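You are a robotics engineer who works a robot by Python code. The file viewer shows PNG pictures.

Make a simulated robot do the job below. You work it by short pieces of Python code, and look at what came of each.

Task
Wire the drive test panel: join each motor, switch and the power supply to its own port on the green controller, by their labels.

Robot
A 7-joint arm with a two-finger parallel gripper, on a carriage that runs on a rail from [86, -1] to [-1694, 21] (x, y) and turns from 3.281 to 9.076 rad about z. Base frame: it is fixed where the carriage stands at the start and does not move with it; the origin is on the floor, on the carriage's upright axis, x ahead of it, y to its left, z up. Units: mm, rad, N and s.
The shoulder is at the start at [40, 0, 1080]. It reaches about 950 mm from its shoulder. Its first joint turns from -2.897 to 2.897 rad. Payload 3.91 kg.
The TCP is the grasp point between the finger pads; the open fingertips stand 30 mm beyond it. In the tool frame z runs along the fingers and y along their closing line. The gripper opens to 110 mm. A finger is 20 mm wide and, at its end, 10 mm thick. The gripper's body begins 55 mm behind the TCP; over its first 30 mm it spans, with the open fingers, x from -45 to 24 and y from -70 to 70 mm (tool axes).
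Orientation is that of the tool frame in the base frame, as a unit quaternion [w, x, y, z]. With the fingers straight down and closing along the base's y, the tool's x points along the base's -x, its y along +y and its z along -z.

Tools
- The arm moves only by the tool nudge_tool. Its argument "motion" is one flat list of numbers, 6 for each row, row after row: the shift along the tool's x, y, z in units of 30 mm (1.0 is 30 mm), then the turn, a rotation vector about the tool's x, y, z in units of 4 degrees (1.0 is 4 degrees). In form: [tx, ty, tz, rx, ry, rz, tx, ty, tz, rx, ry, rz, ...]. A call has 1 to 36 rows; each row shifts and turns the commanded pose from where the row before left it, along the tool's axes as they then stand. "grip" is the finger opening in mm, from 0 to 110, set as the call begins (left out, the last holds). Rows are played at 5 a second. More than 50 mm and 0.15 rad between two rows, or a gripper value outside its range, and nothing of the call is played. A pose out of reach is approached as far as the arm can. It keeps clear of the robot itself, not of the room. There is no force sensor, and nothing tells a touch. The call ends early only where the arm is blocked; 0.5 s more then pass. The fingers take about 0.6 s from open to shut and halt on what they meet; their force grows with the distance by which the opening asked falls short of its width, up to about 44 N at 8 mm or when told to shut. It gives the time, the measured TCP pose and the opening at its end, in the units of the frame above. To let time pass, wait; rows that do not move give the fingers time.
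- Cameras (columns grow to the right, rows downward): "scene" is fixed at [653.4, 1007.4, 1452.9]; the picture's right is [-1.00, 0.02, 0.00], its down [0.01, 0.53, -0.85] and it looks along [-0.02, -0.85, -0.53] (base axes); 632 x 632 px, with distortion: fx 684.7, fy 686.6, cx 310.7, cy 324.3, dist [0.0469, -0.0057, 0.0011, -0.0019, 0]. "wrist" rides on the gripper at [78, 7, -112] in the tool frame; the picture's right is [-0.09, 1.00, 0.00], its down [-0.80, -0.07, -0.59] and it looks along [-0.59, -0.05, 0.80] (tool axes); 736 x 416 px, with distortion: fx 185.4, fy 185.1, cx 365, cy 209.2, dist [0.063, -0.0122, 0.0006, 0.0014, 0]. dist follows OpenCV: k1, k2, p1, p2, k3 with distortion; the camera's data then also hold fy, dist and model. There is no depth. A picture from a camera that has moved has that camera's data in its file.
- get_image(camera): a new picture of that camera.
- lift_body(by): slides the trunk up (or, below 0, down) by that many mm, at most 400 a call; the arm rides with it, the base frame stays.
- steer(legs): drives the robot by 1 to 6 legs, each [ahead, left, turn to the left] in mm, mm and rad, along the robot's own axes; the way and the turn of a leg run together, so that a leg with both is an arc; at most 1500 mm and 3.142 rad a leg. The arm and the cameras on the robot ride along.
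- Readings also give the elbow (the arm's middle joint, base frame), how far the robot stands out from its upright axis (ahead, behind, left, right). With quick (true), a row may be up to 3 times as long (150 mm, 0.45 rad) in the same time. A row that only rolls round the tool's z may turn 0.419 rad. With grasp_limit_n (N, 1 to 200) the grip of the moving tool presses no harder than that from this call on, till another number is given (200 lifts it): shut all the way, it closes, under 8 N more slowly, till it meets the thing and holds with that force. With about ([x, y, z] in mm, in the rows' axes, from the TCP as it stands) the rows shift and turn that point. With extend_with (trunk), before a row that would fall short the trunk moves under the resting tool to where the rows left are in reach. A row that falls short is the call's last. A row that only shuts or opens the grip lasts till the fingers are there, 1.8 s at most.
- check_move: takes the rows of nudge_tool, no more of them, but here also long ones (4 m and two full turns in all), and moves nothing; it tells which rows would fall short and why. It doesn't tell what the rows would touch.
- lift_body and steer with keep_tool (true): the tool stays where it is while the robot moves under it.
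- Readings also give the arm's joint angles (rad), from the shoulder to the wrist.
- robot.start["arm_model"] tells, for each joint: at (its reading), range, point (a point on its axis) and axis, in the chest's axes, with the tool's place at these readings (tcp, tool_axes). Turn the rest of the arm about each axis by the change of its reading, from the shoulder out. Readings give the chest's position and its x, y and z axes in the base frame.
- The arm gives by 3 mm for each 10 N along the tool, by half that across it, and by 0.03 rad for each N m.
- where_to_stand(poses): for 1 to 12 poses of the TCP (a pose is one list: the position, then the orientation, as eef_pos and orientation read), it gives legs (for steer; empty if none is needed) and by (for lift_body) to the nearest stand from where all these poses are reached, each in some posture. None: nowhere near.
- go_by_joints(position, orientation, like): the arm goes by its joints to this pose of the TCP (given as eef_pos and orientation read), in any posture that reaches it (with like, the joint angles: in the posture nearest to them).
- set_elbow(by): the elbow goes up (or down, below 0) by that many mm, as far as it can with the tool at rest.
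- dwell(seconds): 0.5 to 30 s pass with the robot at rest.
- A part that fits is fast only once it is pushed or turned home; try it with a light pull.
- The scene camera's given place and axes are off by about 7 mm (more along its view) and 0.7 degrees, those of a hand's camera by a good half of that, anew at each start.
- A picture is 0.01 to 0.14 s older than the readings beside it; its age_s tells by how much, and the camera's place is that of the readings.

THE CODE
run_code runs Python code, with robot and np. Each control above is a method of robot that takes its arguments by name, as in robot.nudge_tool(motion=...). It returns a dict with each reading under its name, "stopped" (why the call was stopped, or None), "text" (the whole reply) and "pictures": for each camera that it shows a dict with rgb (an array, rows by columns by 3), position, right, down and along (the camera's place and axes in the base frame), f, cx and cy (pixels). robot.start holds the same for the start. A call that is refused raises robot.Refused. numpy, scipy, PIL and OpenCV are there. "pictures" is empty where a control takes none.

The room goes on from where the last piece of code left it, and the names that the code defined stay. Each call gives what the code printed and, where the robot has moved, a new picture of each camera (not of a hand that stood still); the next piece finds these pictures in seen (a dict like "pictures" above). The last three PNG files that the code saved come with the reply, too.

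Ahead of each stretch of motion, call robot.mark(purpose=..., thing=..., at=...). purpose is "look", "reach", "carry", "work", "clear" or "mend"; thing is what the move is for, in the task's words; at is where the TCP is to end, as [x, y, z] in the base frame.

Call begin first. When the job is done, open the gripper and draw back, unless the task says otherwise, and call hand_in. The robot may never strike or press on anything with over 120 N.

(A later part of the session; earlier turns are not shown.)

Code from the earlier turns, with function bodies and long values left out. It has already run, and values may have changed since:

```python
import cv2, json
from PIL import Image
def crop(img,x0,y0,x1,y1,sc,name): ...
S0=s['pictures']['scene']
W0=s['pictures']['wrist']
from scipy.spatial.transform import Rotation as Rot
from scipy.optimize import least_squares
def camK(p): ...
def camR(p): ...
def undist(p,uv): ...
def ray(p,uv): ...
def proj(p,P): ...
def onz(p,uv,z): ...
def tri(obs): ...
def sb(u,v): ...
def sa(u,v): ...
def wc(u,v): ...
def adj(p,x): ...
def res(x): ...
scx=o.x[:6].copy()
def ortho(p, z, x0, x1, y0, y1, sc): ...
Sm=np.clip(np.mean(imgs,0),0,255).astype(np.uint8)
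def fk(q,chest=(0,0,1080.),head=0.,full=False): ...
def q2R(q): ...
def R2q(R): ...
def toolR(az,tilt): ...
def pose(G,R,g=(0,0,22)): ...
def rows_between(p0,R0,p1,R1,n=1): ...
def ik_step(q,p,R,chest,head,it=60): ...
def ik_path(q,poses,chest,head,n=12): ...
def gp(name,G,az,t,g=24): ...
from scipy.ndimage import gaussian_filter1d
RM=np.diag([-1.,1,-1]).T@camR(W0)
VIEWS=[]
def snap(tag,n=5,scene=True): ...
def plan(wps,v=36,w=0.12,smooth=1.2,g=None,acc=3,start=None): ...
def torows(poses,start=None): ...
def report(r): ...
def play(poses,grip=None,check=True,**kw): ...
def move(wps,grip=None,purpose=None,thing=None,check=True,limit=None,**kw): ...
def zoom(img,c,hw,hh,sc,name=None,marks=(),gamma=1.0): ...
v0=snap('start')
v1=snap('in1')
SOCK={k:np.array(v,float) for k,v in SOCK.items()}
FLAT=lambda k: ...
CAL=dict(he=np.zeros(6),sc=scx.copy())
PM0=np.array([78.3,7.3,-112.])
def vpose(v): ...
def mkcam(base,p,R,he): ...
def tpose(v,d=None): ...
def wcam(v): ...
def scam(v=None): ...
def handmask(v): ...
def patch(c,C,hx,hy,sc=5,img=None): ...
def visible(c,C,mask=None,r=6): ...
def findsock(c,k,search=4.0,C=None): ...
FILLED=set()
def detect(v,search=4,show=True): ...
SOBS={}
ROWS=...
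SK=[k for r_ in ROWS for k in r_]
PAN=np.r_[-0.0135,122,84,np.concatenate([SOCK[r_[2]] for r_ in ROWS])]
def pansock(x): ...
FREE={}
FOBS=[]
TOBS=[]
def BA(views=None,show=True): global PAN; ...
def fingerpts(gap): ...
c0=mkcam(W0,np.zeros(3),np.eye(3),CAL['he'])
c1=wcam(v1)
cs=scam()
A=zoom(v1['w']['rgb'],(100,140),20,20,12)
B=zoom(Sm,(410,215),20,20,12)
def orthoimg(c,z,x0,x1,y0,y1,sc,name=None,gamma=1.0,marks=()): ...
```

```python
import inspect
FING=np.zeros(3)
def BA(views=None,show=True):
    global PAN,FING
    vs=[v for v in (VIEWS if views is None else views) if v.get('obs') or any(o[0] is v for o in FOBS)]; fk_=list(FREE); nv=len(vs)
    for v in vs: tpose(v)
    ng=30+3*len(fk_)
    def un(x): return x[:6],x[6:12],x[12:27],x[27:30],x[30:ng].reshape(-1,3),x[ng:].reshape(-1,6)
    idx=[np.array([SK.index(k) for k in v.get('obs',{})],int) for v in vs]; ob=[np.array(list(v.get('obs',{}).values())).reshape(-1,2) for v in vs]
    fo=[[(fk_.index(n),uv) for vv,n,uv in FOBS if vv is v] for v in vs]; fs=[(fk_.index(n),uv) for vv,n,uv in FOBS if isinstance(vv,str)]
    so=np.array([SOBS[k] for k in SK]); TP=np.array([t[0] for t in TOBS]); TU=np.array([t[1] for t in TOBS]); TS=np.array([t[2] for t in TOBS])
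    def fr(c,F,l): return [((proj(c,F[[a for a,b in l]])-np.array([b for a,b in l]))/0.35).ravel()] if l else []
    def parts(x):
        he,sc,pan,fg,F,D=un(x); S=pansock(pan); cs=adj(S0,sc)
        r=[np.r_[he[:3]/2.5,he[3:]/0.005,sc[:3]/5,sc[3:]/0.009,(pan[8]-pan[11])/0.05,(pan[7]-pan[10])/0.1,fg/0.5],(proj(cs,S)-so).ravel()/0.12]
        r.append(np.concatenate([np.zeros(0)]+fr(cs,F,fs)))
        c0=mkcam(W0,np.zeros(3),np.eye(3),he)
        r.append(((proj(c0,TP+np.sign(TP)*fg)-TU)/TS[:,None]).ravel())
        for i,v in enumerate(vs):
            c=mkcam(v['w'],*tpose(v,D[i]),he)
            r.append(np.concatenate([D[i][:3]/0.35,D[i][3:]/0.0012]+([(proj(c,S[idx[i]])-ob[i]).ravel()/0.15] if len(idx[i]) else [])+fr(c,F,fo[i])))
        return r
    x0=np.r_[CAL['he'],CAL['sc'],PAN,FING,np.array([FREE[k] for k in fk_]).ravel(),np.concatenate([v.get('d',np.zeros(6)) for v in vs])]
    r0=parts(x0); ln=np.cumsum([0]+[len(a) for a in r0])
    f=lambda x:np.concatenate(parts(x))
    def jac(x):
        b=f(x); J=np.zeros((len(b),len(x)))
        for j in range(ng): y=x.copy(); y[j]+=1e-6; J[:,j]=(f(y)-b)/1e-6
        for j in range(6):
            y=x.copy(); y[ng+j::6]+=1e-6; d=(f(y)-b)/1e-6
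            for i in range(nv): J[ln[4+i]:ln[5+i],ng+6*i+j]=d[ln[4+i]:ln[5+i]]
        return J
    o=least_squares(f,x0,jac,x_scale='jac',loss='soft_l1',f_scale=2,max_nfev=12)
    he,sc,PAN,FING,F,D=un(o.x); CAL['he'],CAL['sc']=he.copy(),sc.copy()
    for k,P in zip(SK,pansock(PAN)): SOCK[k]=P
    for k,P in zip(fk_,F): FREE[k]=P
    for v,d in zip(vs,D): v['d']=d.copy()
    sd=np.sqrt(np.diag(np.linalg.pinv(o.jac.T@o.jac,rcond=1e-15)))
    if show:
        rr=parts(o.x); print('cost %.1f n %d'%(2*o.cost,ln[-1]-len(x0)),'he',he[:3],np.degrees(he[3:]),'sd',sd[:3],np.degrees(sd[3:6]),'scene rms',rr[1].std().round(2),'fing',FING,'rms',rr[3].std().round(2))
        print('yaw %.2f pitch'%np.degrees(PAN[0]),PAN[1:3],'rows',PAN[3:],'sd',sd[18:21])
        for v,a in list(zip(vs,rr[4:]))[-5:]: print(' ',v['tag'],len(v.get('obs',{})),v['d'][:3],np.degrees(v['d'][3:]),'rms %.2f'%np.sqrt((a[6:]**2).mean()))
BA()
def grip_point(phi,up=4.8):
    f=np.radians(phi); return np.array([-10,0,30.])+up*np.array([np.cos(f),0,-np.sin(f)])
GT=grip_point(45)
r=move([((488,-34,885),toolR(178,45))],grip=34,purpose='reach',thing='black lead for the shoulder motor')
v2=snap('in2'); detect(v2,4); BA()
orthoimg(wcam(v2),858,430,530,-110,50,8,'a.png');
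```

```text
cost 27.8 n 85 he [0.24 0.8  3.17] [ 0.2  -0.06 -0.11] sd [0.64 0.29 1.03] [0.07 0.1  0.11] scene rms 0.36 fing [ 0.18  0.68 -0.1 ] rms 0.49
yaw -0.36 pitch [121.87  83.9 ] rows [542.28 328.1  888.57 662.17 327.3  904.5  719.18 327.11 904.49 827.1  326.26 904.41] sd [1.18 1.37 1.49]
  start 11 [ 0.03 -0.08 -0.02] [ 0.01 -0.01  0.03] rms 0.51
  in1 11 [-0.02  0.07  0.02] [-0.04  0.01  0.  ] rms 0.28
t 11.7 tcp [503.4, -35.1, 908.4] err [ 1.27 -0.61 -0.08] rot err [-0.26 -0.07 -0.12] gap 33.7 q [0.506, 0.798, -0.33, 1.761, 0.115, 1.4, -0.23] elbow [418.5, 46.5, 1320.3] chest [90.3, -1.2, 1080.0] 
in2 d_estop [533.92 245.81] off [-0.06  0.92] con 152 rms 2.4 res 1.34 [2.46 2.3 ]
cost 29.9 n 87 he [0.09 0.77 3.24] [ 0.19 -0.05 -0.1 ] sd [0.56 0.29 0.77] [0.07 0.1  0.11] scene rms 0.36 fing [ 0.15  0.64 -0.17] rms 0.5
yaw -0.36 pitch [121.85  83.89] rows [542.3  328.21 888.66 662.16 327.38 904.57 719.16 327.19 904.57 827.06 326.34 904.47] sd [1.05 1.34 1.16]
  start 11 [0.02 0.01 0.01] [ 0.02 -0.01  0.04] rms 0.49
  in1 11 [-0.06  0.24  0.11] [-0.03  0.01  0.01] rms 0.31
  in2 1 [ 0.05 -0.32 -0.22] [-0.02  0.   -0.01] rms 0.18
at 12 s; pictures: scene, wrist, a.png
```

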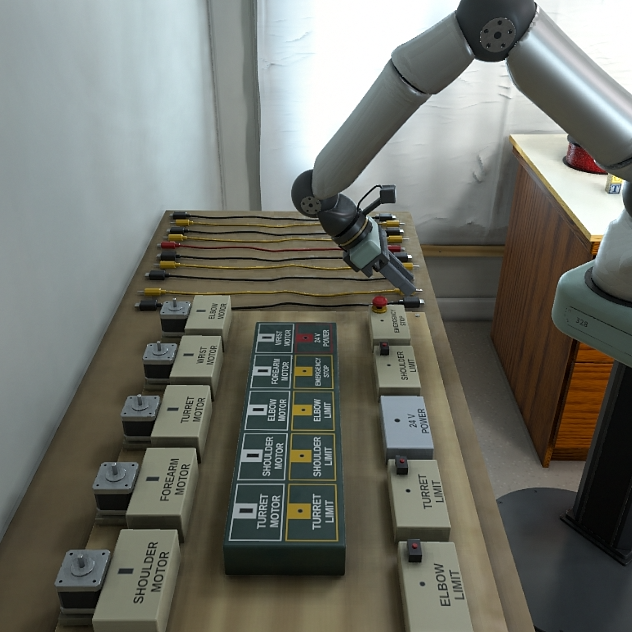

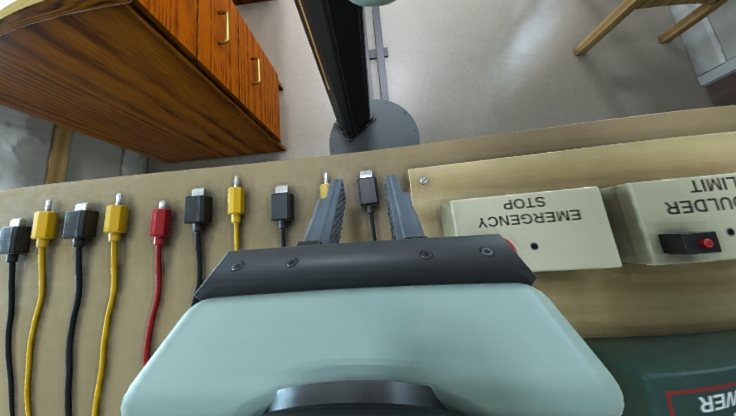

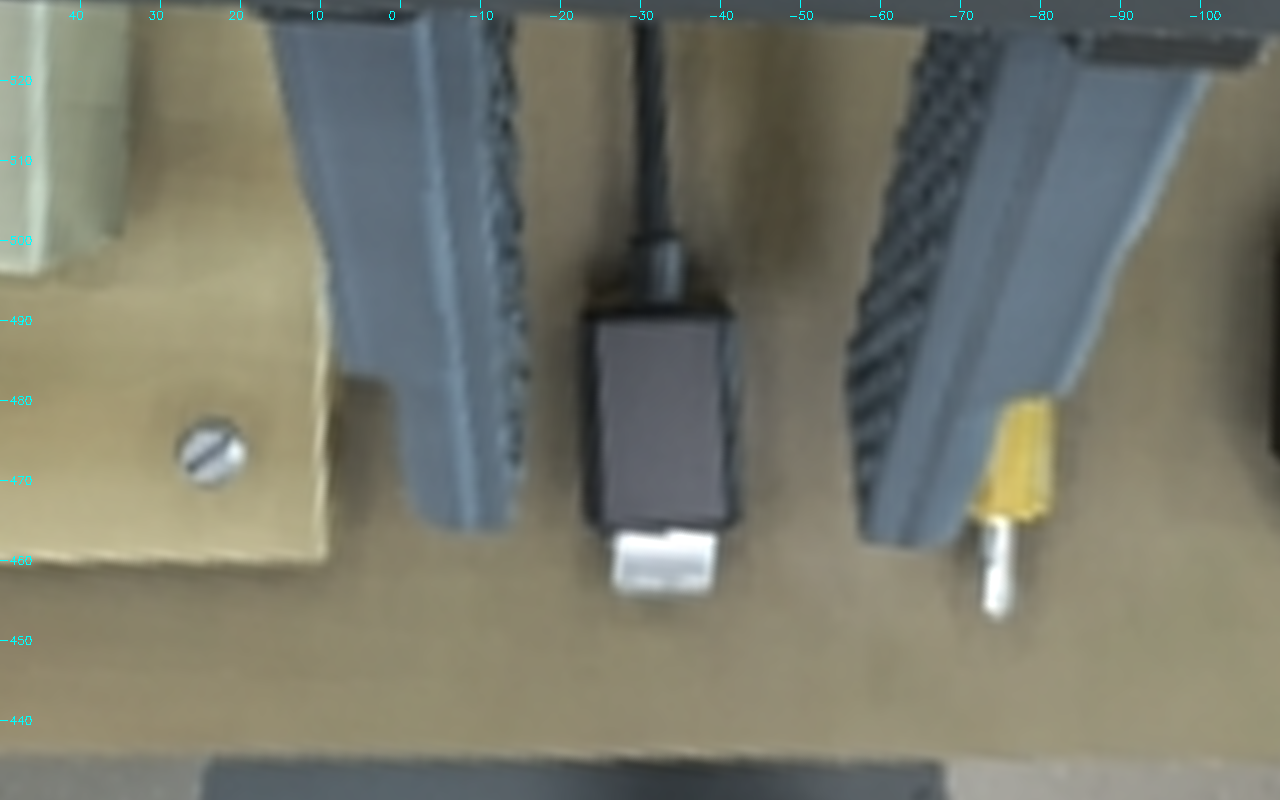

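```python
def edgepts(c,z,xs,ys,axis=0):
    """strongest step along x (axis 0) in the picture laid on plane z"""
    out=[]
    g=c['rgb'].astype(np.float32)
    for y in ys:
        P=np.array([[x,yy,z] if axis==0 else [yy,x,z] for x in xs for yy in np.linspace(y-8,y+8,9)]); uv=proj(c,P).astype(np.float32).reshape(len(xs),9,2)
        pr=cv2.remap(g,uv[...,0],uv[...,1],cv2.INTER_CUBIC).mean(1); f=pr[:,0]-pr[:,2]
        d=np.abs(np.gradient(gaussian_filter1d(f,2))); i=d.argmax(); w=np.clip(d-0.5*d[i],0,None); w[np.abs(np.arange(len(d))-i)>25]=0
        out.append((w@xs)/w.sum())
    return np.array(out)
xs=np.arange(415,445,0.2)
for z in (842,846,850):
    print(z,[edgepts(wcam(v),z,xs,[-350,-250,-150,10,100,200]) for v in (v0,v1,v2)],edgepts(scam(),z,xs,[-100,10,100,200]))
def hp(c,z,x0,x1,y0,y1):
    o=ortho(c,z,x0,x1,y0,y1,1).astype(np.float32).mean(2); return (cv2.GaussianBlur(o,(0,0),1.0)-cv2.GaussianBlur(o,(0,0),4))[3:-3,3:-3]
for nm,reg,zs in [('board',(465,492,35,260),np.arange(850,866,1.)),('table',(434,452,-330,-90),np.arange(840,856,1.))]:
    for va,vb in((v1,v2),(v0,v2)):
        print(nm,[(int(z),round(float(np.corrcoef(hp(wcam(va),z,*reg).ravel(),hp(wcam(vb),z,*reg).ravel())[0,1]),2)) for z in zs])
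zoom(v2['w']['rgb'],(330,195),110,32,7,'a.png');
zoom(Sm,(405,285),28,26,18,'b.png',gamma=0.7);
```

```text
842 [array([417.32, 431.52, 424.69, 433.24, 422.94, 423.89]), array([426.94, 428.07, 428.47, 429.33, 430.22, 430.99]), array([425.4 , 415.89, 416.14, 427.58, 428.41, 429.25])] [427.7  428.6  429.   429.16]
846 [array([417.31, 423.95, 423.81, 432.2 , 422.05, 424.05]), array([427.35, 428.59, 429.01, 429.89, 430.72, 431.62]), array([427.26, 417.07, 417.65, 429.54, 430.39, 431.22])] [429.24 430.1  430.51 430.64]
850 [array([417.18, 422.72, 422.9 , 431.14, 421.24, 425.15]), array([427.84, 429.08, 429.54, 430.42, 431.26, 432.24]), array([429.11, 418.68, 419.85, 431.48, 432.32, 433.19])] [430.6  431.41 431.62 432.21]
board [(850, 0.27), (851, 0.32), (852, 0.36), (853, 0.42), (854, 0.47), (855, 0.52), (856, 0.57), (857, 0.62), (858, 0.66), (859, 0.7), (860, 0.73), (861, 0.75), (862, 0.76), (863, 0.76), (864, 0.75), (865, 0.74)]
board [(850, -0.03), (851, -0.04), (852, -0.02), (853, 0.04), (854, 0.11), (855, 0.21), (856, 0.31), (857, 0.41), (858, 0.51), (859, 0.58), (860, 0.64), (861, 0.67), (862, 0.67), (863, 0.65), (864, 0.62), (865, 0.58)]
table [(840, -0.33), (841, -0.36), (842, -0.38), (843, -0.38), (844, -0.36), (845, -0.32), (846, -0.25), (847, -0.15), (848, -0.02), (849, 0.13), (850, 0.31), (851, 0.49), (852, 0.67), (853, 0.8), (854, 0.89), (855, 0.93)]
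table [(840, 0.12), (841, 0.17), (842, 0.19), (843, 0.16), (844, 0.07), (845, -0.03), (846, -0.16), (847, -0.29), (848, -0.35), (849, -0.33), (850, -0.21), (851, 0.03), (852, 0.34), (853, 0.62), (854, 0.82), (855, 0.85)]
at 12 s; pictures: a.png, b.png
```

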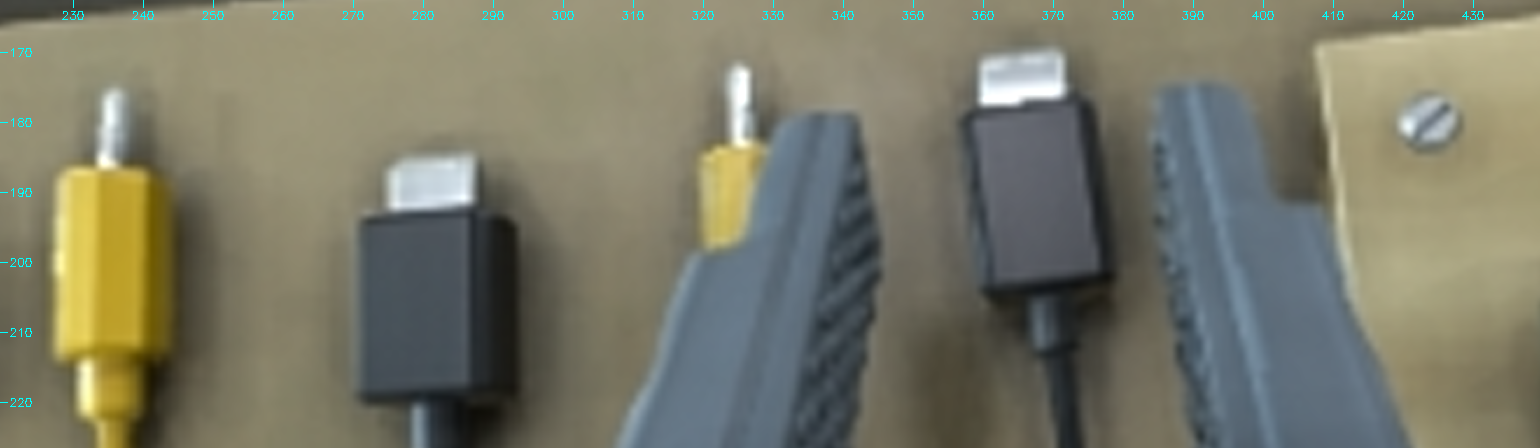

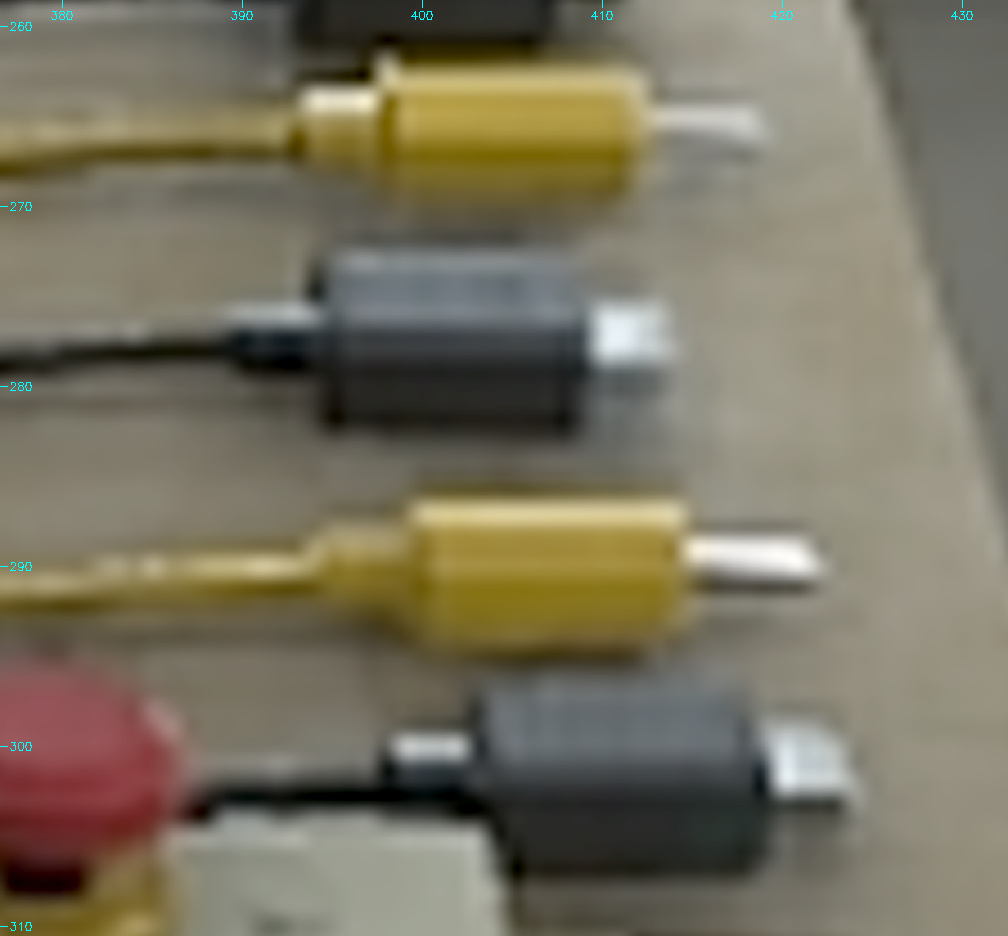

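```python
import time
DIM={'k':dict(L=28.,W=19.,H=12.5,c=2.,tl=9.,tw=12.3,th=4.5,bl=8.,bd=6.5,cd=3.8),
     'y':dict(L=28.,W=13.5,H=13.5,c=3.95,tl=14.,tw=3.5,th=3.5,bl=8.,bd=7.,cd=3.8),
     'r':dict(L=26.,W=13.,H=13.,c=3.8,tl=9.,tw=5.5,th=5.5,bl=8.,bd=7.,cd=3.8)}
def octo(W,H,c): 
    a,b=W/2,H/2; return np.array([(a,-b+c),(a,b-c),(a-c,b),(-a+c,b),(-a,b-c),(-a,-b+c),(-a+c,-b),(a-c,-b)])
def prism(sec,x0,x1,sec1=None):
    sec1=sec if sec1 is None else sec1; n=len(sec)
    A=np.c_[np.full(n,x0),sec];B=np.c_[np.full(n,x1),sec1]
    return [A[::-1],B]+[np.array([A[i],A[(i+1)%n],B[(i+1)%n],B[i]]) for i in range(n)]
def plugparts(kind,d=None):
    """plug frame: origin at the centre of the body's front face, x to the tip, y the wide way"""
    d=d or DIM[kind]; tc=0.3 if kind=='k' else d['tw']*.293
    return [prism(octo(d['cd'],d['cd'],d['cd']*.293),-d['L']-d['bl']-8,-d['L']-d['bl']),prism(octo(d['bd'],d['bd'],d['bd']*.293),-d['L']-d['bl'],-d['L']),
            prism(octo(d['W'],d['H'],d['c']),-d['L'],0),prism(octo(d['tw'],d['th'],tc),0,d['tl'])]
SS=6
def layers(c,box,parts_world,sig=0.6):
    x0,y0,w,h=box; lab=np.zeros((h*SS,w*SS),np.uint8); n=0
    for part in parts_world:
        for F in part:
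            n+=1; nr=np.cross(F[1]-F[0],F[2]-F[1])
            if nr@(c['position']-F[0])<=0: continue
            uv=(proj(c,F)-[x0,y0]+.5)*SS-.5
            cv2.fillConvexPoly(lab,np.round(uv*16).astype(np.int32),n,8,4)
    ids=np.unique(lab); out=[]
    for i in ids:
        m=cv2.GaussianBlur((lab==i).astype(np.float32),(0,0),sig*SS*0.85); out.append(cv2.resize(m,(w,h),interpolation=cv2.INTER_AREA).ravel())
    return ids,np.array(out).T
def worldparts(kind,P,R,c,d=None):
    parts=[[F@R.T+P for F in part] for part in plugparts(kind,d)]; d=d or DIM[kind]
    xc=(R.T@(c['position']-P))[0]
    order=[0,1,2,3] if xc>0 else ([0,1,3,2] if xc>-d['L'] else [3,2,0,1] if xc>-d['L']-d['bl'] else [3,2,1,0])
    return [parts[i] for i in order]
class Fit:
    def __init__(s,c,kind,P,R,mask=None,pad=3):
        s.c=c; d=DIM[kind]; s.kind=kind
        V=np.concatenate([F for part in plugparts(kind)[1:] for F in part])@R.T+P; uv=proj(c,V)
        x0,y0=np.floor(uv.min(0)).astype(int)-pad-3; x1,y1=np.ceil(uv.max(0)).astype(int)+pad+4; s.box=(x0,y0,x1-x0,y1-y0)
        m=np.zeros((y1-y0,x1-x0),np.uint8); cv2.fillConvexPoly(m,cv2.convexHull(np.round(uv-[x0,y0]).astype(np.int32)),1)
        m=cv2.dilate(m,cv2.getStructuringElement(cv2.MORPH_ELLIPSE,(2*pad+1,2*pad+1)))
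        if mask is not None: m[mask[y0:y1,x0:x1]>0]=0
        s.sel=m.ravel()>0; s.I=c['rgb'][y0:y1,x0:x1].reshape(-1,3).astype(float)
        U,Vv=np.meshgrid(np.linspace(-1,1,x1-x0),np.linspace(-1,1,y1-y0)); s.B=np.c_[U.ravel(),Vv.ravel(),U.ravel()**2,Vv.ravel()**2,(U*Vv).ravel()]
    def res(s,P,R,d=None,full=False):
        ids,Lr=layers(s.c,s.box,worldparts(s.kind,P,R,s.c,d)); A=np.c_[Lr,s.B*Lr[:,:1]]
        a=A[s.sel]; mu=s.I[s.sel].mean(0); co=np.linalg.solve(a.T@a+0.02*np.eye(a.shape[1]),a.T@(s.I[s.sel]-mu))
        if full: return np.clip(A@co+mu,0,255).reshape(s.box[3],s.box[2],3).astype(np.uint8)
        return (a@co+mu-s.I[s.sel]).ravel()/12
def gn(f,x,steps,it=8):
    x=np.array(x,float); r=f(x); 
    for k in range(it):
        J=np.array([(f(x+np.eye(len(x))[j]*steps[j])-f(x-np.eye(len(x))[j]*steps[j]))/2 for j in range(len(x))]).T
        w=1/np.sqrt(1+(r/2)**2); dx=-np.linalg.solve(J.T@(J*w[:,None])+0.02*np.eye(len(x)),J.T@(r*w))*steps
        best=None
        for a in (2,1,.5):
            r2=f(x+a*dx); c2=np.sqrt(1+(r2/2)**2).sum()
            if best is None or c2<best[0]: best=(c2,a,r2)
        if best[0]>=np.sqrt(1+(r/2)**2).sum(): break
        x=x+best[1]*dx; r=best[2]
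    return x,r
def lying(yaw,roll=0): return Rot.from_euler('ZX',[yaw,roll],degrees=True).as_matrix()
def showfits(items,name,sc=8):
    ims=[]
    for F,P,R,d in items:
        x0,y0,w,h=F.box; a=F.c['rgb'][y0:y0+h,x0:x0+w]; b=F.res(P,R,d,True)
        im=cv2.resize(np.vstack([a,b]),None,fx=sc,fy=sc,interpolation=cv2.INTER_CUBIC); ims.append(im)
    H=max(i.shape[0] for i in ims); Image.fromarray(np.hstack([np.pad(i,((0,H-i.shape[0]),(0,4),(0,0))) for i in ims])).save(name)
t0=time.time(); items=[]
for kind,P0,yaw,keys_ in [('k',(464.2,-32.7,854),181,['L','W','H','tl','tw']),('k',(470.5,-121,854),179,['L','W','H','tl','tw']),('y',(460,-170,854),180,['L','W','tl'])]:
    P0=np.array(P0,float); cams=[wcam(v1),wcam(v2),scam()]
    if kind=='y': P0=onz(cams[1],(235.5,187),854)[0]
    Fs=[Fit(c,kind,P0,lying(yaw),pad=3 if i<2 else 2) for i,c in enumerate(cams)]
    def dd(x):
        d=dict(DIM[kind]); d.update(dict(zip(keys_,x[4:])))
        if kind=='y': d['H']=d['W']; d['c']=d['W']*.293
        return d
    x,rr=gn(lambda x:np.concatenate([F.res(x[:3],lying(x[3]),dd(x)) for F in Fs]),np.r_[P0,yaw,[DIM[kind][k] for k in keys_]],np.r_[.3,.3,.3,1,[.4]*len(keys_)])
    print(kind,x[:4],dict(zip(keys_,x[4:].round(2))),rr.std(),time.time()-t0)
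    items+=[(F,x[:3],lying(x[3]),dd(x)) for F in Fs]
showfits(items,'a.png',5)
```

```text
k [464.28 -32.67 853.85 181.63] {'L': np.float64(25.94), 'W': np.float64(18.73), 'H': np.float64(13.17), 'tl': np.float64(8.53), 'tw': np.float64(11.76)} 0.9520831840392917 6.731730222702026
k [ 470.55 -121.79  854.62  178.84] {'L': np.float64(26.66), 'W': np.float64(18.76), 'H': np.float64(12.39), 'tl': np.float64(8.71), 'tw': np.float64(12.57)} 0.6919000689800002 11.450576543807983
y [ 458.91 -171.21  854.17  179.92] {'L': np.float64(27.47), 'W': np.float64(12.87), 'tl': np.float64(13.05)} 0.9700175275250381 17.61606788635254
at 12 s; pictures: a.png
```

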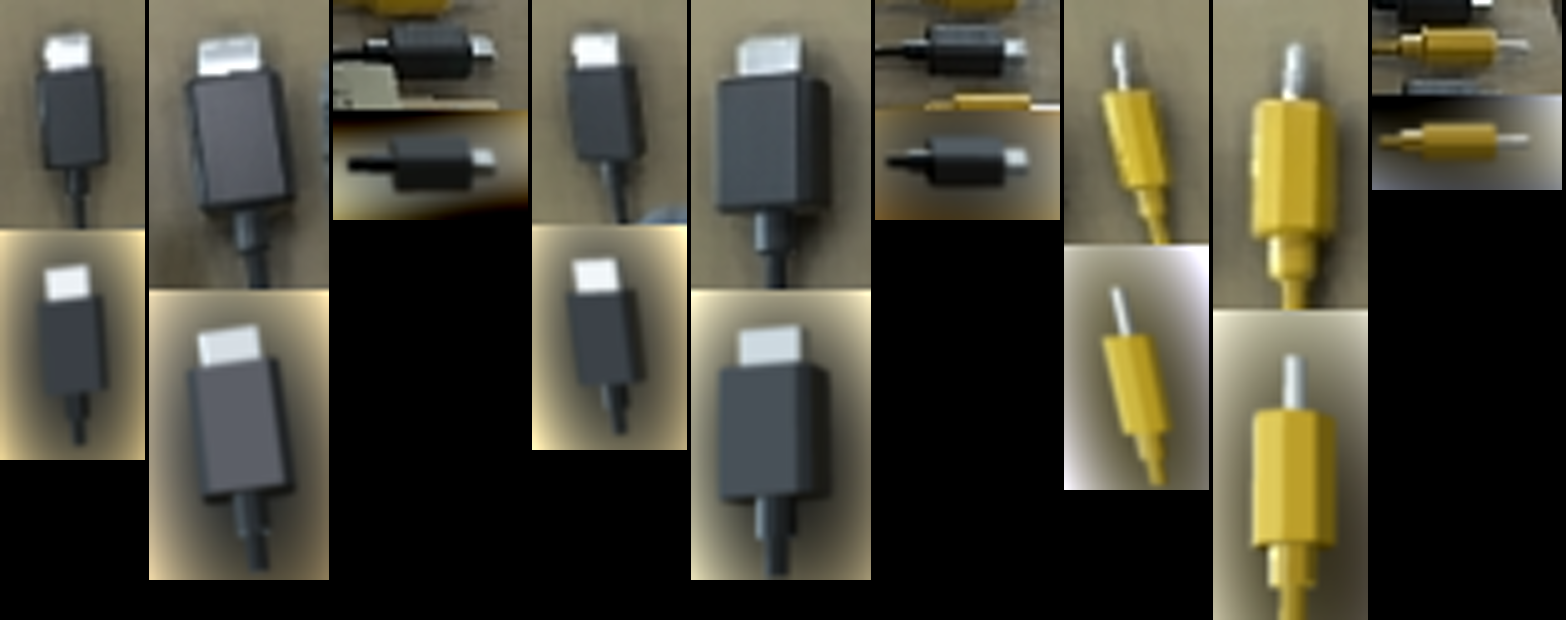

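```python
DIM['k'].update(L=26.7,W=18.8,H=12.7,tl=8.8,tw=12.2); DIM['y'].update(L=27.4,W=13.,H=13.,c=3.8,tl=13.3)
ZAX=854.2
def still(n=1,grip=None,**kw):
    a=dict(kw)
    if grip is not None: a['grip']=float(grip)
    r=robot.nudge_tool(motion=[0.]*6*n,**a); report(r); return r
GT=grip_point(45,5.7)
r=move([((481.6,-32.0,ZAX),toolR(179,45))],v=14,purpose='reach',thing='black lead for the shoulder motor')
v3=snap('at9',3)
r=still(1,0)
v4=snap('got9'); detect(v3,4); detect(v4,4); BA()
A=zoom(v3['w']['rgb'],(365,195),45,45,8);B=zoom(v4['w']['rgb'],(365,195),45,45,8)
Image.fromarray(np.hstack([A,B])).save('a.png')
zoom(v4['s'],(395,290),50,40,10,'b.png',gamma=.7);
```

```text
t 12.9 tcp [496.6, -31.9, 878.4] err [0.86 0.35 1.62] rot err [-0.23  0.03 -0.15] gap 33.7 q [0.508, 0.852, -0.314, 1.772, 0.12, 1.337, -0.239] elbow [430.8, 50.1, 1302.3] chest [89.9, -1.2, 1080.2] 
t 13.5 tcp [496.9, -31.9, 878.3] err [1.16 0.35 1.52] rot err [-0.01  0.39 -0.23] gap 18.8 q [0.51, 0.853, -0.312, 1.768, 0.122, 1.342, -0.241] elbow [430.8, 50.1, 1302.3] chest [89.9, -1.2, 1080.1] 
at9 d_estop [576.65 262.  ] off [-0.35  1.36] con 147 rms 3.5 res 1.73 [2.5  2.32]
got9 d_estop [576.34 261.29] off [-0.36  0.24] con 145 rms 3.6 res 1.73 [2.49 2.3 ]
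cost 34.5 n 91 he [-0.05  0.73  3.18] [ 0.17 -0.02 -0.1 ] sd [0.55 0.29 0.71] [0.07 0.1  0.11] scene rms 0.35 fing [ 0.13  0.61 -0.25] rms 0.5
yaw -0.37 pitch [121.83  83.88] rows [542.16 328.27 888.96 661.99 327.42 904.81 718.96 327.23 904.8  826.83 326.36 904.67] sd [1.02 1.29 1.07]
  start 11 [0.03 0.08 0.03] [ 0.02 -0.02  0.04] rms 0.49
  in1 11 [-0.15  0.39  0.21] [-0.03  0.    0.02] rms 0.36
  in2 1 [-0.12 -0.1  -0.09] [-0.01  0.    0.01] rms 0.08
  at9 1 [ 0.17 -0.5  -0.38] [-0.02  0.01 -0.03] rms 0.21
  got9 1 [0.12 0.09 0.1 ] [ 0.01 -0.   -0.01] rms 0.06
at 14 s; pictures: scene, wrist, a.png, b.png
```

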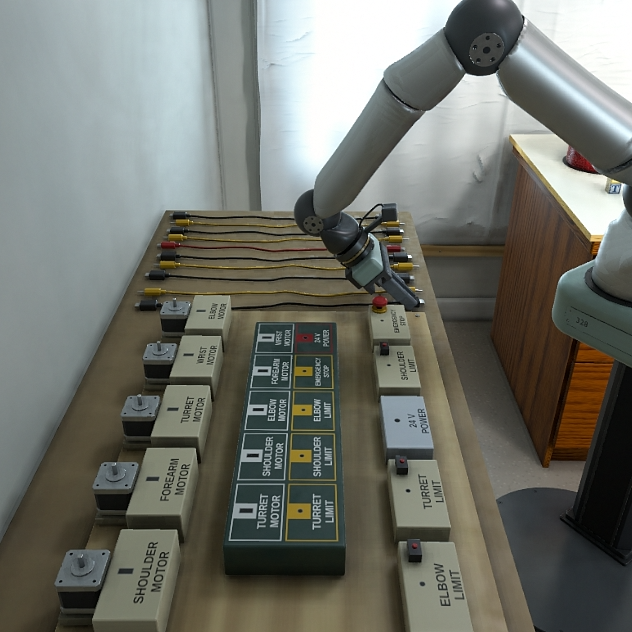

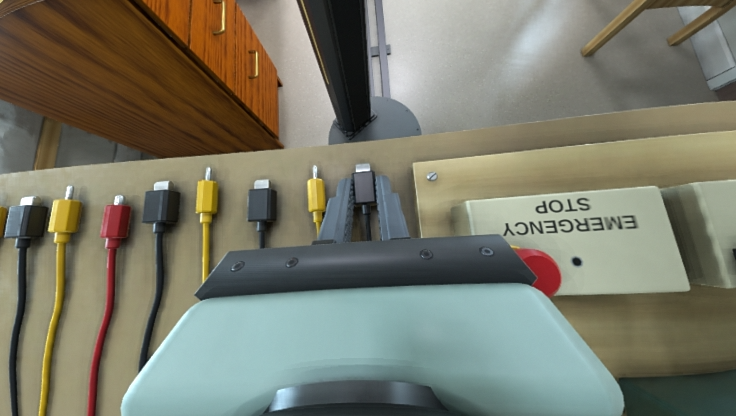

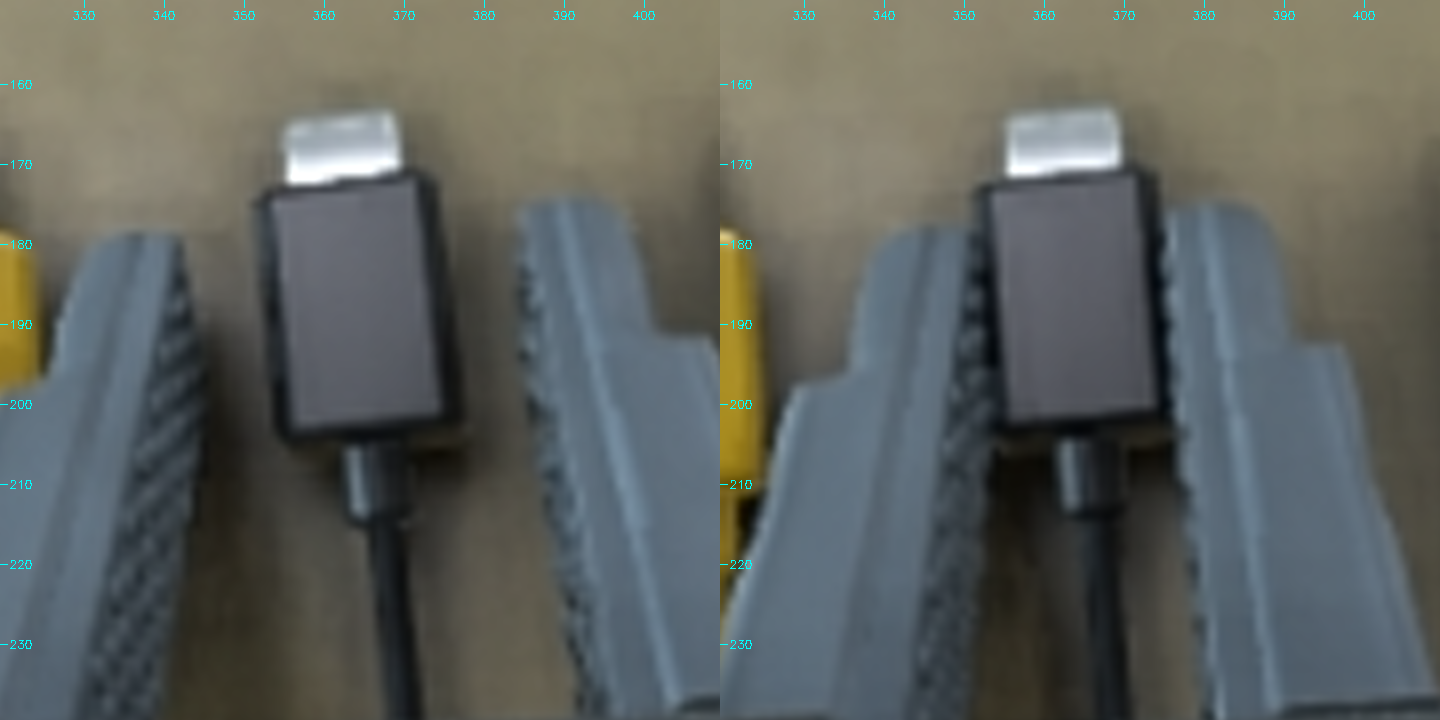

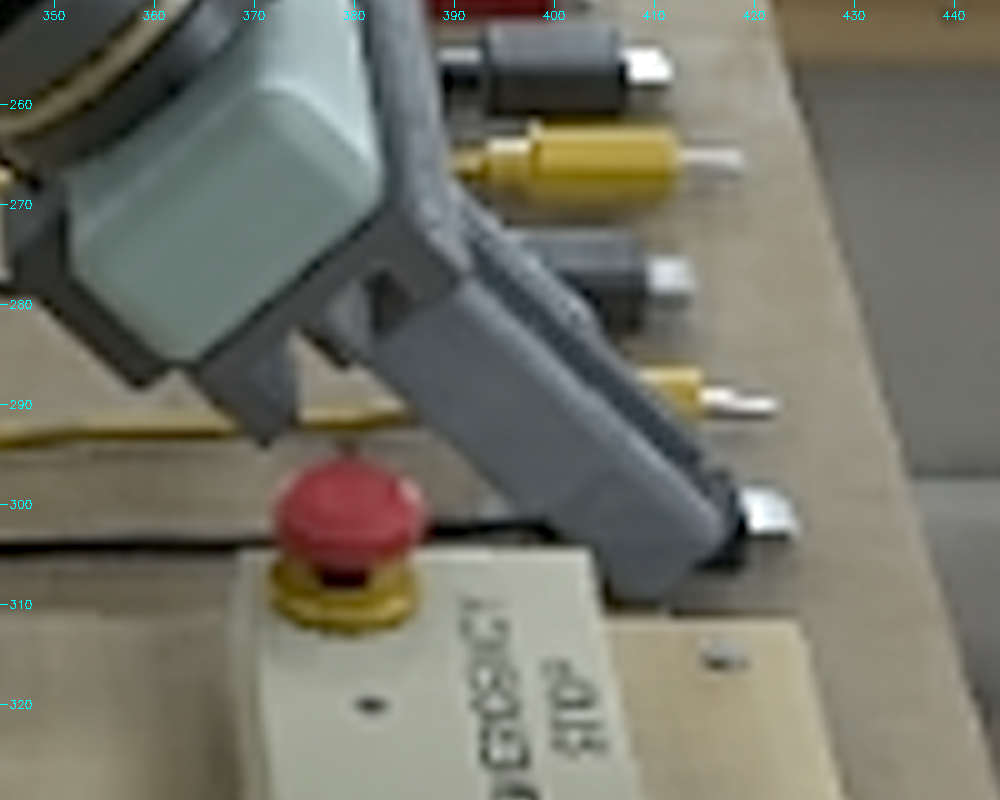

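```python
for v in VIEWS:
    w=v['w']; R=camR(w)@RM.T; p=w['position']-R@PM0; rd=v['rd']
    print(v['tag'],'cam-eef',p-np.array(rd['eef_pos']),np.degrees(Rot.from_matrix(q2R(rd['orientation'])@R.T).as_rotvec()), 'cam-cmd',None if v['cmd'] is None else (p-v['cmd'][0],np.degrees(Rot.from_matrix(R@v['cmd'][1].T).as_rotvec())))
for i in range(3):
    a=robot.get_image(camera='wrist'); print({k:v for k,v in a['pictures']['wrist'].items() if k in('position','along')},[k for k in a if k!='pictures'])
for v in (v3,v4):
    c=wcam(v); F=Fit(c,'k',np.array([464.3,-32.6,ZAX]),lying(180),mask=None,pad=2 if v is v3 else 0)
    x,rr=gn(lambda x:F.res(np.r_[x[:2],ZAX],lying(x[2])),[464.3,-32.6,180],np.array([.3,.3,1]))
    p,R=tpose(v); print(v['tag'],x,'in tool',R.T@(np.r_[x[:2],ZAX]-p),R.T@lying(x[2])[:,0],'lowest corner',p+R@[-10,0,30])
```

```text
start cam-eef [ 0.27 -0.18 -1.32] [-0.04  0.01 -0.11] cam-cmd None
in1 cam-eef [ 0.05  0.91 -0.58] [-0.05 -0.03 -0.09] cam-cmd (array([-0.35,  0.41, -1.9 ]), array([-0.16, -0.02,  0.23]))
in2 cam-eef [-2.1   0.89 -0.84] [ 0.02 -0.04 -0.12] cam-cmd (array([-0.83,  0.28, -0.93]), array([-0.28, -0.03, -0.01]))
at9 cam-eef [ 0.42  0.32 -0.9 ] [-0.04 -0.06 -0.04] cam-cmd (array([1.28, 0.67, 0.72]), array([-0.19,  0.09, -0.11]))
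got9 cam-eef [ 0.58 -0.88 -2.06] [ 0.    0.15 -0.15] cam-cmd (array([ 1.74, -0.53, -0.55]), array([-0.01,  0.24, -0.08]))
{'position': array([ 522. ,  -25.9, 1010.7]), 'along': array([-0.16, -0.05, -0.99])} ['stopped', 'text', 'taken']
{'position': array([ 522. ,  -25.9, 1010.7]), 'along': array([-0.16, -0.05, -0.99])} ['stopped', 'text', 'taken']
{'position': array([ 522. ,  -25.9, 1010.7]), 'along': array([-0.16, -0.05, -0.99])} ['stopped', 'text', 'taken']
at9 [464.11 -32.11 181.63] in tool [ 6.65 -0.44 39.77] [ 0.71 -0.05  0.71] lowest corner [482.79 -32.06 849.3 ]
got9 [463.7  -32.05 180.22] in tool [ 7.18 -0.47 40.19] [ 0.7  -0.02  0.71] lowest corner [483.03 -31.97 849.16]
at 14 s; pictures: none, as the robot has not moved
```

```python
import re
src=inspect.getsource(BA) if False else None
SIGP,SIGR=0.45,0.002
def BA(views=None,show=True,last=3):
    global PAN,FING
    vs=[v for v in (VIEWS if views is None else views) if v.get('obs') or any(o[0] is v for o in FOBS)]; fk_=list(FREE); nv=len(vs)
    for v in vs: tpose(v)
    ng=30+3*len(fk_)
    def un(x): return x[:6],x[6:12],x[12:27],x[27:30],x[30:ng].reshape(-1,3),x[ng:].reshape(-1,6)
    idx=[np.array([SK.index(k) for k in v.get('obs',{})],int) for v in vs]; ob=[np.array(list(v.get('obs',{}).values())).reshape(-1,2) for v in vs]
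    fo=[[(fk_.index(n),uv) for vv,n,uv in FOBS if vv is v] for v in vs]; fs=[(fk_.index(n),uv) for vv,n,uv in FOBS if isinstance(vv,str)]
    so=np.array([SOBS[k] for k in SK]); TP=np.array([t[0] for t in TOBS]); TU=np.array([t[1] for t in TOBS]); TS=np.array([t[2] for t in TOBS])
    def fr(c,F,l): return [((proj(c,F[[a for a,b in l]])-np.array([b for a,b in l]))/0.3).ravel()] if l else []
    def parts(x):
        he,sc,pan,fg,F,D=un(x); S=pansock(pan); cs=adj(S0,sc)
        r=[np.r_[he[:3]/2.5,he[3:]/0.005,sc[:3]/5,sc[3:]/0.009,(pan[8]-pan[11])/0.05,(pan[7]-pan[10])/0.1,fg/0.5],(proj(cs,S)-so).ravel()/0.08]
        r.append(np.concatenate([np.zeros(0)]+fr(cs,F,fs)))
        c0=mkcam(W0,np.zeros(3),np.eye(3),he)
        r.append(((proj(c0,TP+np.sign(TP)*fg)-TU)/TS[:,None]).ravel())
        for i,v in enumerate(vs):
            c=mkcam(v['w'],*tpose(v,D[i]),he)
            r.append(np.concatenate([D[i][:3]/SIGP,D[i][3:]/SIGR]+([(proj(c,S[idx[i]])-ob[i]).ravel()/0.1] if len(idx[i]) else [])+fr(c,F,fo[i])))
        return r
    x0=np.r_[CAL['he'],CAL['sc'],PAN,FING,np.array([FREE[k] for k in fk_]).ravel(),np.concatenate([v.get('d',np.zeros(6)) for v in vs])]
    r0=parts(x0); ln=np.cumsum([0]+[len(a) for a in r0])
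    f=lambda x:np.concatenate(parts(x))
    def jac(x):
        b=f(x); J=np.zeros((len(b),len(x)))
        for j in range(ng): y=x.copy(); y[j]+=1e-6; J[:,j]=(f(y)-b)/1e-6
        for j in range(6):
            y=x.copy(); y[ng+j::6]+=1e-6; d=(f(y)-b)/1e-6
            for i in range(nv): J[ln[4+i]:ln[5+i],ng+6*i+j]=d[ln[4+i]:ln[5+i]]
        return J
    o=least_squares(f,x0,jac,x_scale='jac',loss='soft_l1',f_scale=2,max_nfev=12)
    he,sc,PAN,FING,F,D=un(o.x); CAL['he'],CAL['sc']=he.copy(),sc.copy()
    for k,P in zip(SK,pansock(PAN)): SOCK[k]=P
    for k,P in zip(fk_,F): FREE[k]=P
    for v,d in zip(vs,D): v['d']=d.copy()
    sd=np.sqrt(np.diag(np.linalg.pinv(o.jac.T@o.jac,rcond=1e-15)))
    if show:
        rr=parts(o.x); print('cost %.1f n %d'%(2*o.cost,ln[-1]-len(x0)),'he',he[:3],np.degrees(he[3:]),'sd',sd[:3],np.degrees(sd[3:6]),'scene rms',rr[1].std().round(2),'fing',FING,'rms',rr[3].std().round(2))
        print('yaw %.2f pitch'%np.degrees(PAN[0]),PAN[1:3],'rows',PAN[3:],'sd',sd[18:21])
        for v,a in list(zip(vs,rr[4:]))[-last:]: print(' ',v['tag'],len(v.get('obs',{})),v['d'][:3],np.degrees(v['d'][3:]),'rms %.2f'%np.sqrt((a[6:]**2).mean()))
r=move([((486,-36,930),toolR(179,42),24),((520,-35,1020),toolR(180,15)),((580,-30,1110),toolR(180,-15))],v=30,purpose='carry',thing='first plug of the shoulder motor lead')
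v5=snap('lift1'); detect(v5,4,False); BA()
zoom(v5['s'],(290,200),170,150,3.5,'a.png');
```

```text
t 16.9 tcp [566.3, -29.7, 1132.5] err [-1.21  0.3  -1.04] rot err [ 0.06 -0.29 -0.45] gap 18.8 q [0.407, 0.049, -0.374, 1.986, 0.073, 0.848, -0.178] elbow [179.9, 22.2, 1457.8] chest [90.3, -1.2, 1080.0] 
cost 76.8 n 127 he [0.02 0.74 3.11] [ 0.17 -0.01 -0.09] sd [0.47 0.31 0.64] [0.07 0.09 0.12] scene rms 0.57 fing [ 0.15  0.65 -0.2 ] rms 0.49
yaw -0.36 pitch [121.83  83.9 ] rows [542.23 328.28 888.99 662.01 327.47 904.82 718.96 327.17 904.78 826.87 326.3  904.61] sd [0.96 1.19 0.96]
  at9 1 [ 0.22 -0.5  -0.38] [-0.03  0.02 -0.05] rms 0.10
  got9 1 [0.18 0.08 0.1 ] [ 0.01 -0.   -0.03] rms 0.05
  lift1 18 [-1.22  0.8   0.13] [0.13 0.12 0.17] rms 0.69
at 17 s; pictures: scene, wrist, a.png
```

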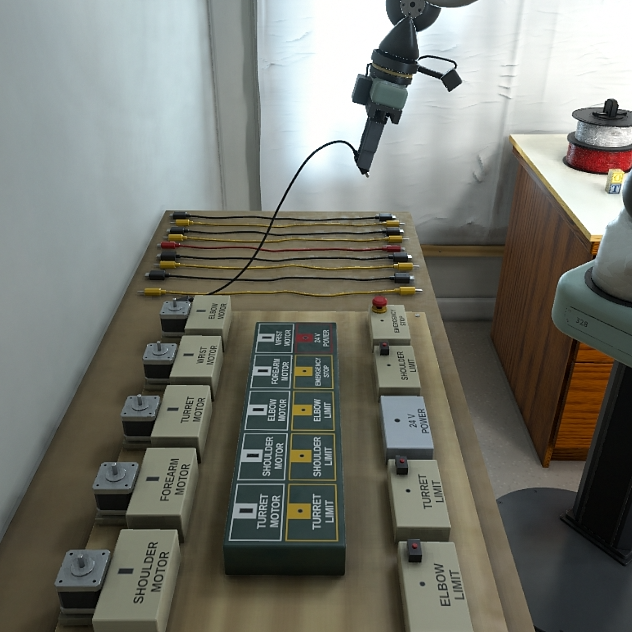

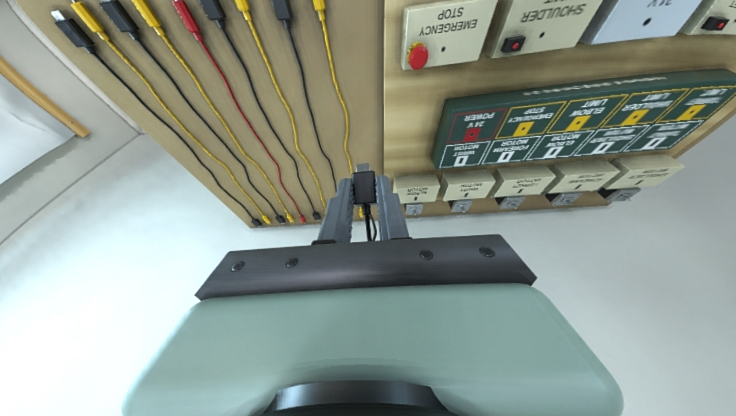

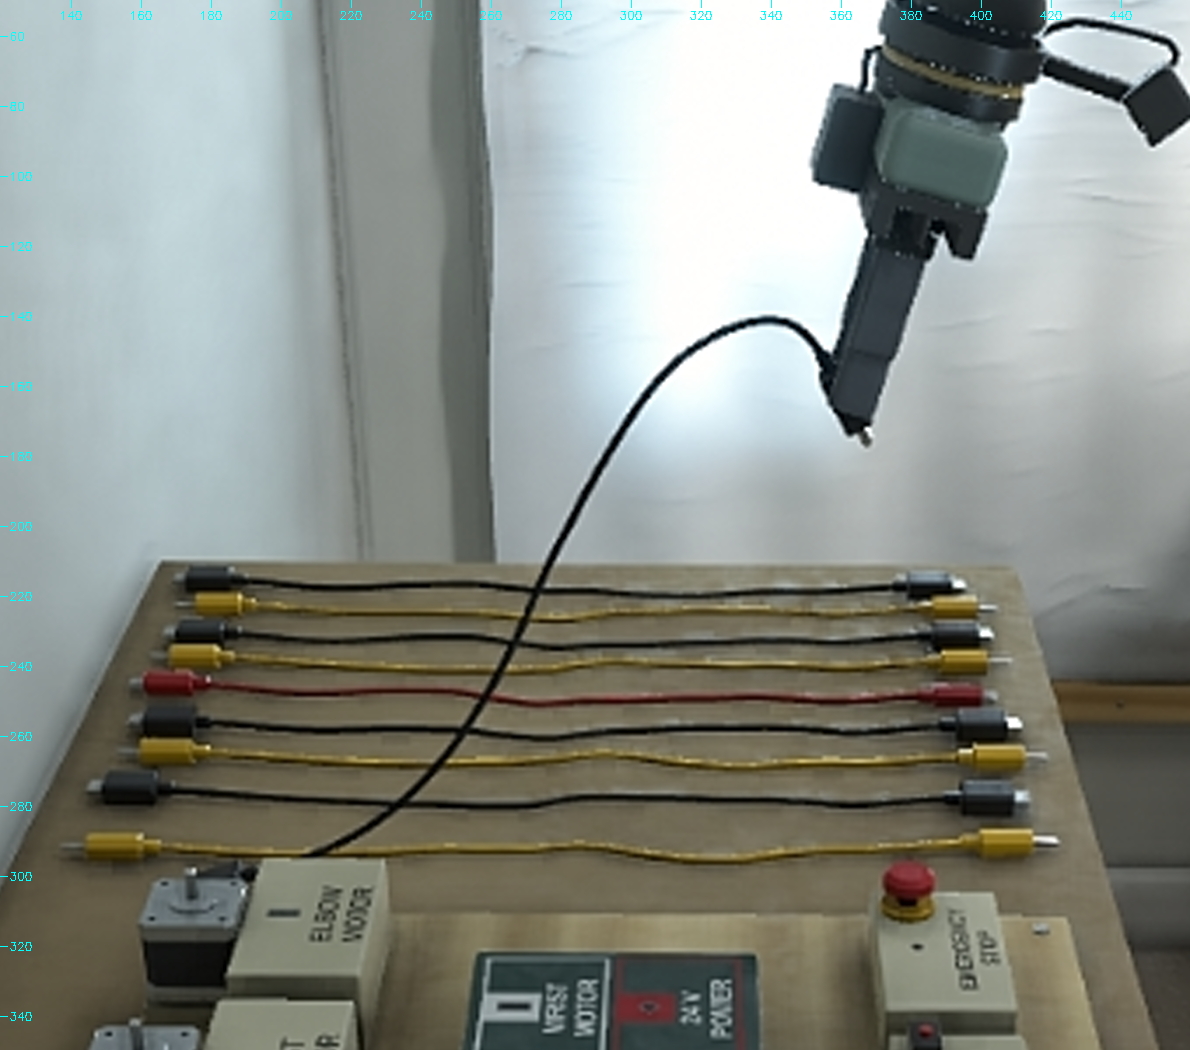

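```python
r=move([((615,-30,1215),toolR(180,-36)),((622,0,1285),toolR(180,-45)),((622,110,1285),toolR(180,-45))],v=22,smooth=2,acc=4,purpose='carry',thing='shoulder motor lead')
v6=snap('hang',1); detect(v6,4,False); BA()
zoom(v6['s'],(310,200),120,190,2.8,'a.png');
```

```text
t 21.0 tcp [600.1, 110.5, 1299.5] err [0.68 0.5  0.36] rot err [-0.15 -0.18  0.06] gap 18.8 q [0.363, -0.148, -0.01, 1.873, -0.305, 0.668, 0.424] elbow [102.6, 15.5, 1462.8] chest [90.1, -1.3, 1080.0] 
cost 115.5 n 137 he [0.03 0.75 3.1 ] [ 0.17 -0.01 -0.09] sd [0.46 0.3  0.6 ] [0.07 0.09 0.1 ] scene rms 0.57 fing [ 0.15  0.65 -0.19] rms 0.48
yaw -0.35 pitch [121.84  83.9 ] rows [542.22 328.28 889.   662.02 327.46 904.82 718.96 327.16 904.78 826.89 326.28 904.61] sd [0.88 1.06 0.93]
  got9 1 [0.19 0.07 0.1 ] [ 0.01  0.   -0.03] rms 0.08
  lift1 18 [-1.23  0.78  0.14] [0.12 0.12 0.17] rms 0.67
  hang 5 [-0.79  1.4  -0.72] [0.2  0.33 0.26] rms 1.34
at 23 s; pictures: scene, wrist, a.png
```

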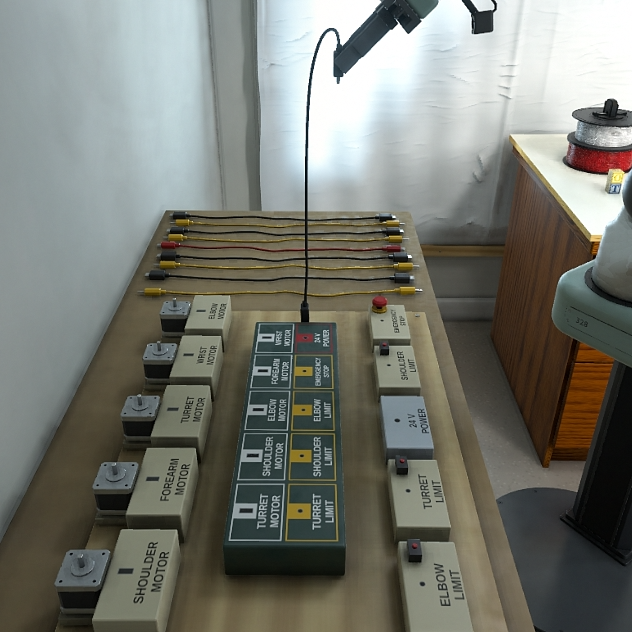

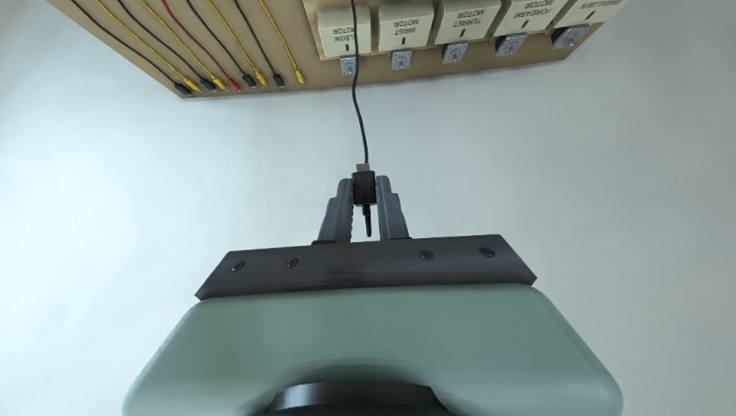

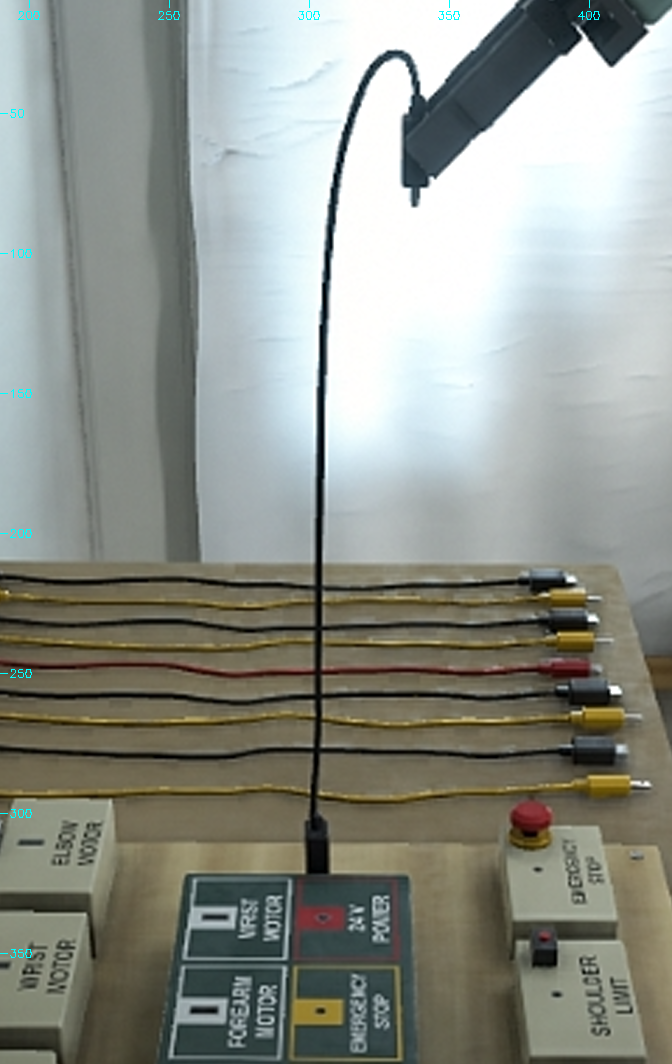

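```python
v6['obs']={}
# held plug as the scene camera sees it
p,R=tpose(v6); Pin=np.array([7.0,-0.4,40.0]); print('front face predicted',proj(scam(),[p+R@Pin,p+R@(Pin+8.8*np.array([.707,0,.707])),p+R@(Pin-34.7*np.array([.707,0,.707]))]))
cs=scam(v6)
zoom(v6['s'],(345,55),30,35,14,'b.png',proj(cs,[p+R@Pin,p+R@(Pin+8.8*np.array([.707,0,.707])),p+R@(Pin-34.7*np.array([.707,0,.707])),p+R@[-10,19.4,30],p+R@[10,19.4,30]]),gamma=.6)
r=move([((624,110,1325),toolR(180,-45),12),((646,160,1325),toolR(180,-45),10),((648,170,1290),toolR(180,-45),10),((650,260,1255),toolR(180,-45),18),((660,340,1180),toolR(180,-45),22)],smooth=1.2,acc=3,purpose='carry',thing='shoulder motor lead')
v7=snap('laid',3)
zoom(v7['s'],(300,280),90,130,4,'a.png',gamma=.7);
```

```text
front face predicted [[335.83  73.43]
 [335.7   80.81]
 [336.36  43.46]]
t 28.9 tcp [637.7, 338.2, 1194.1] err [ 0.28 -1.8  -0.04] rot err [-0.15 -0.18  0.06] gap 18.5 q [0.056, 0.274, 0.159, 1.677, -0.852, 0.735, 1.234] elbow [235.1, 103.0, 1434.9] chest [90.2, -1.2, 1080.0]
at 29 s; pictures: scene, wrist, b.png, a.png
```

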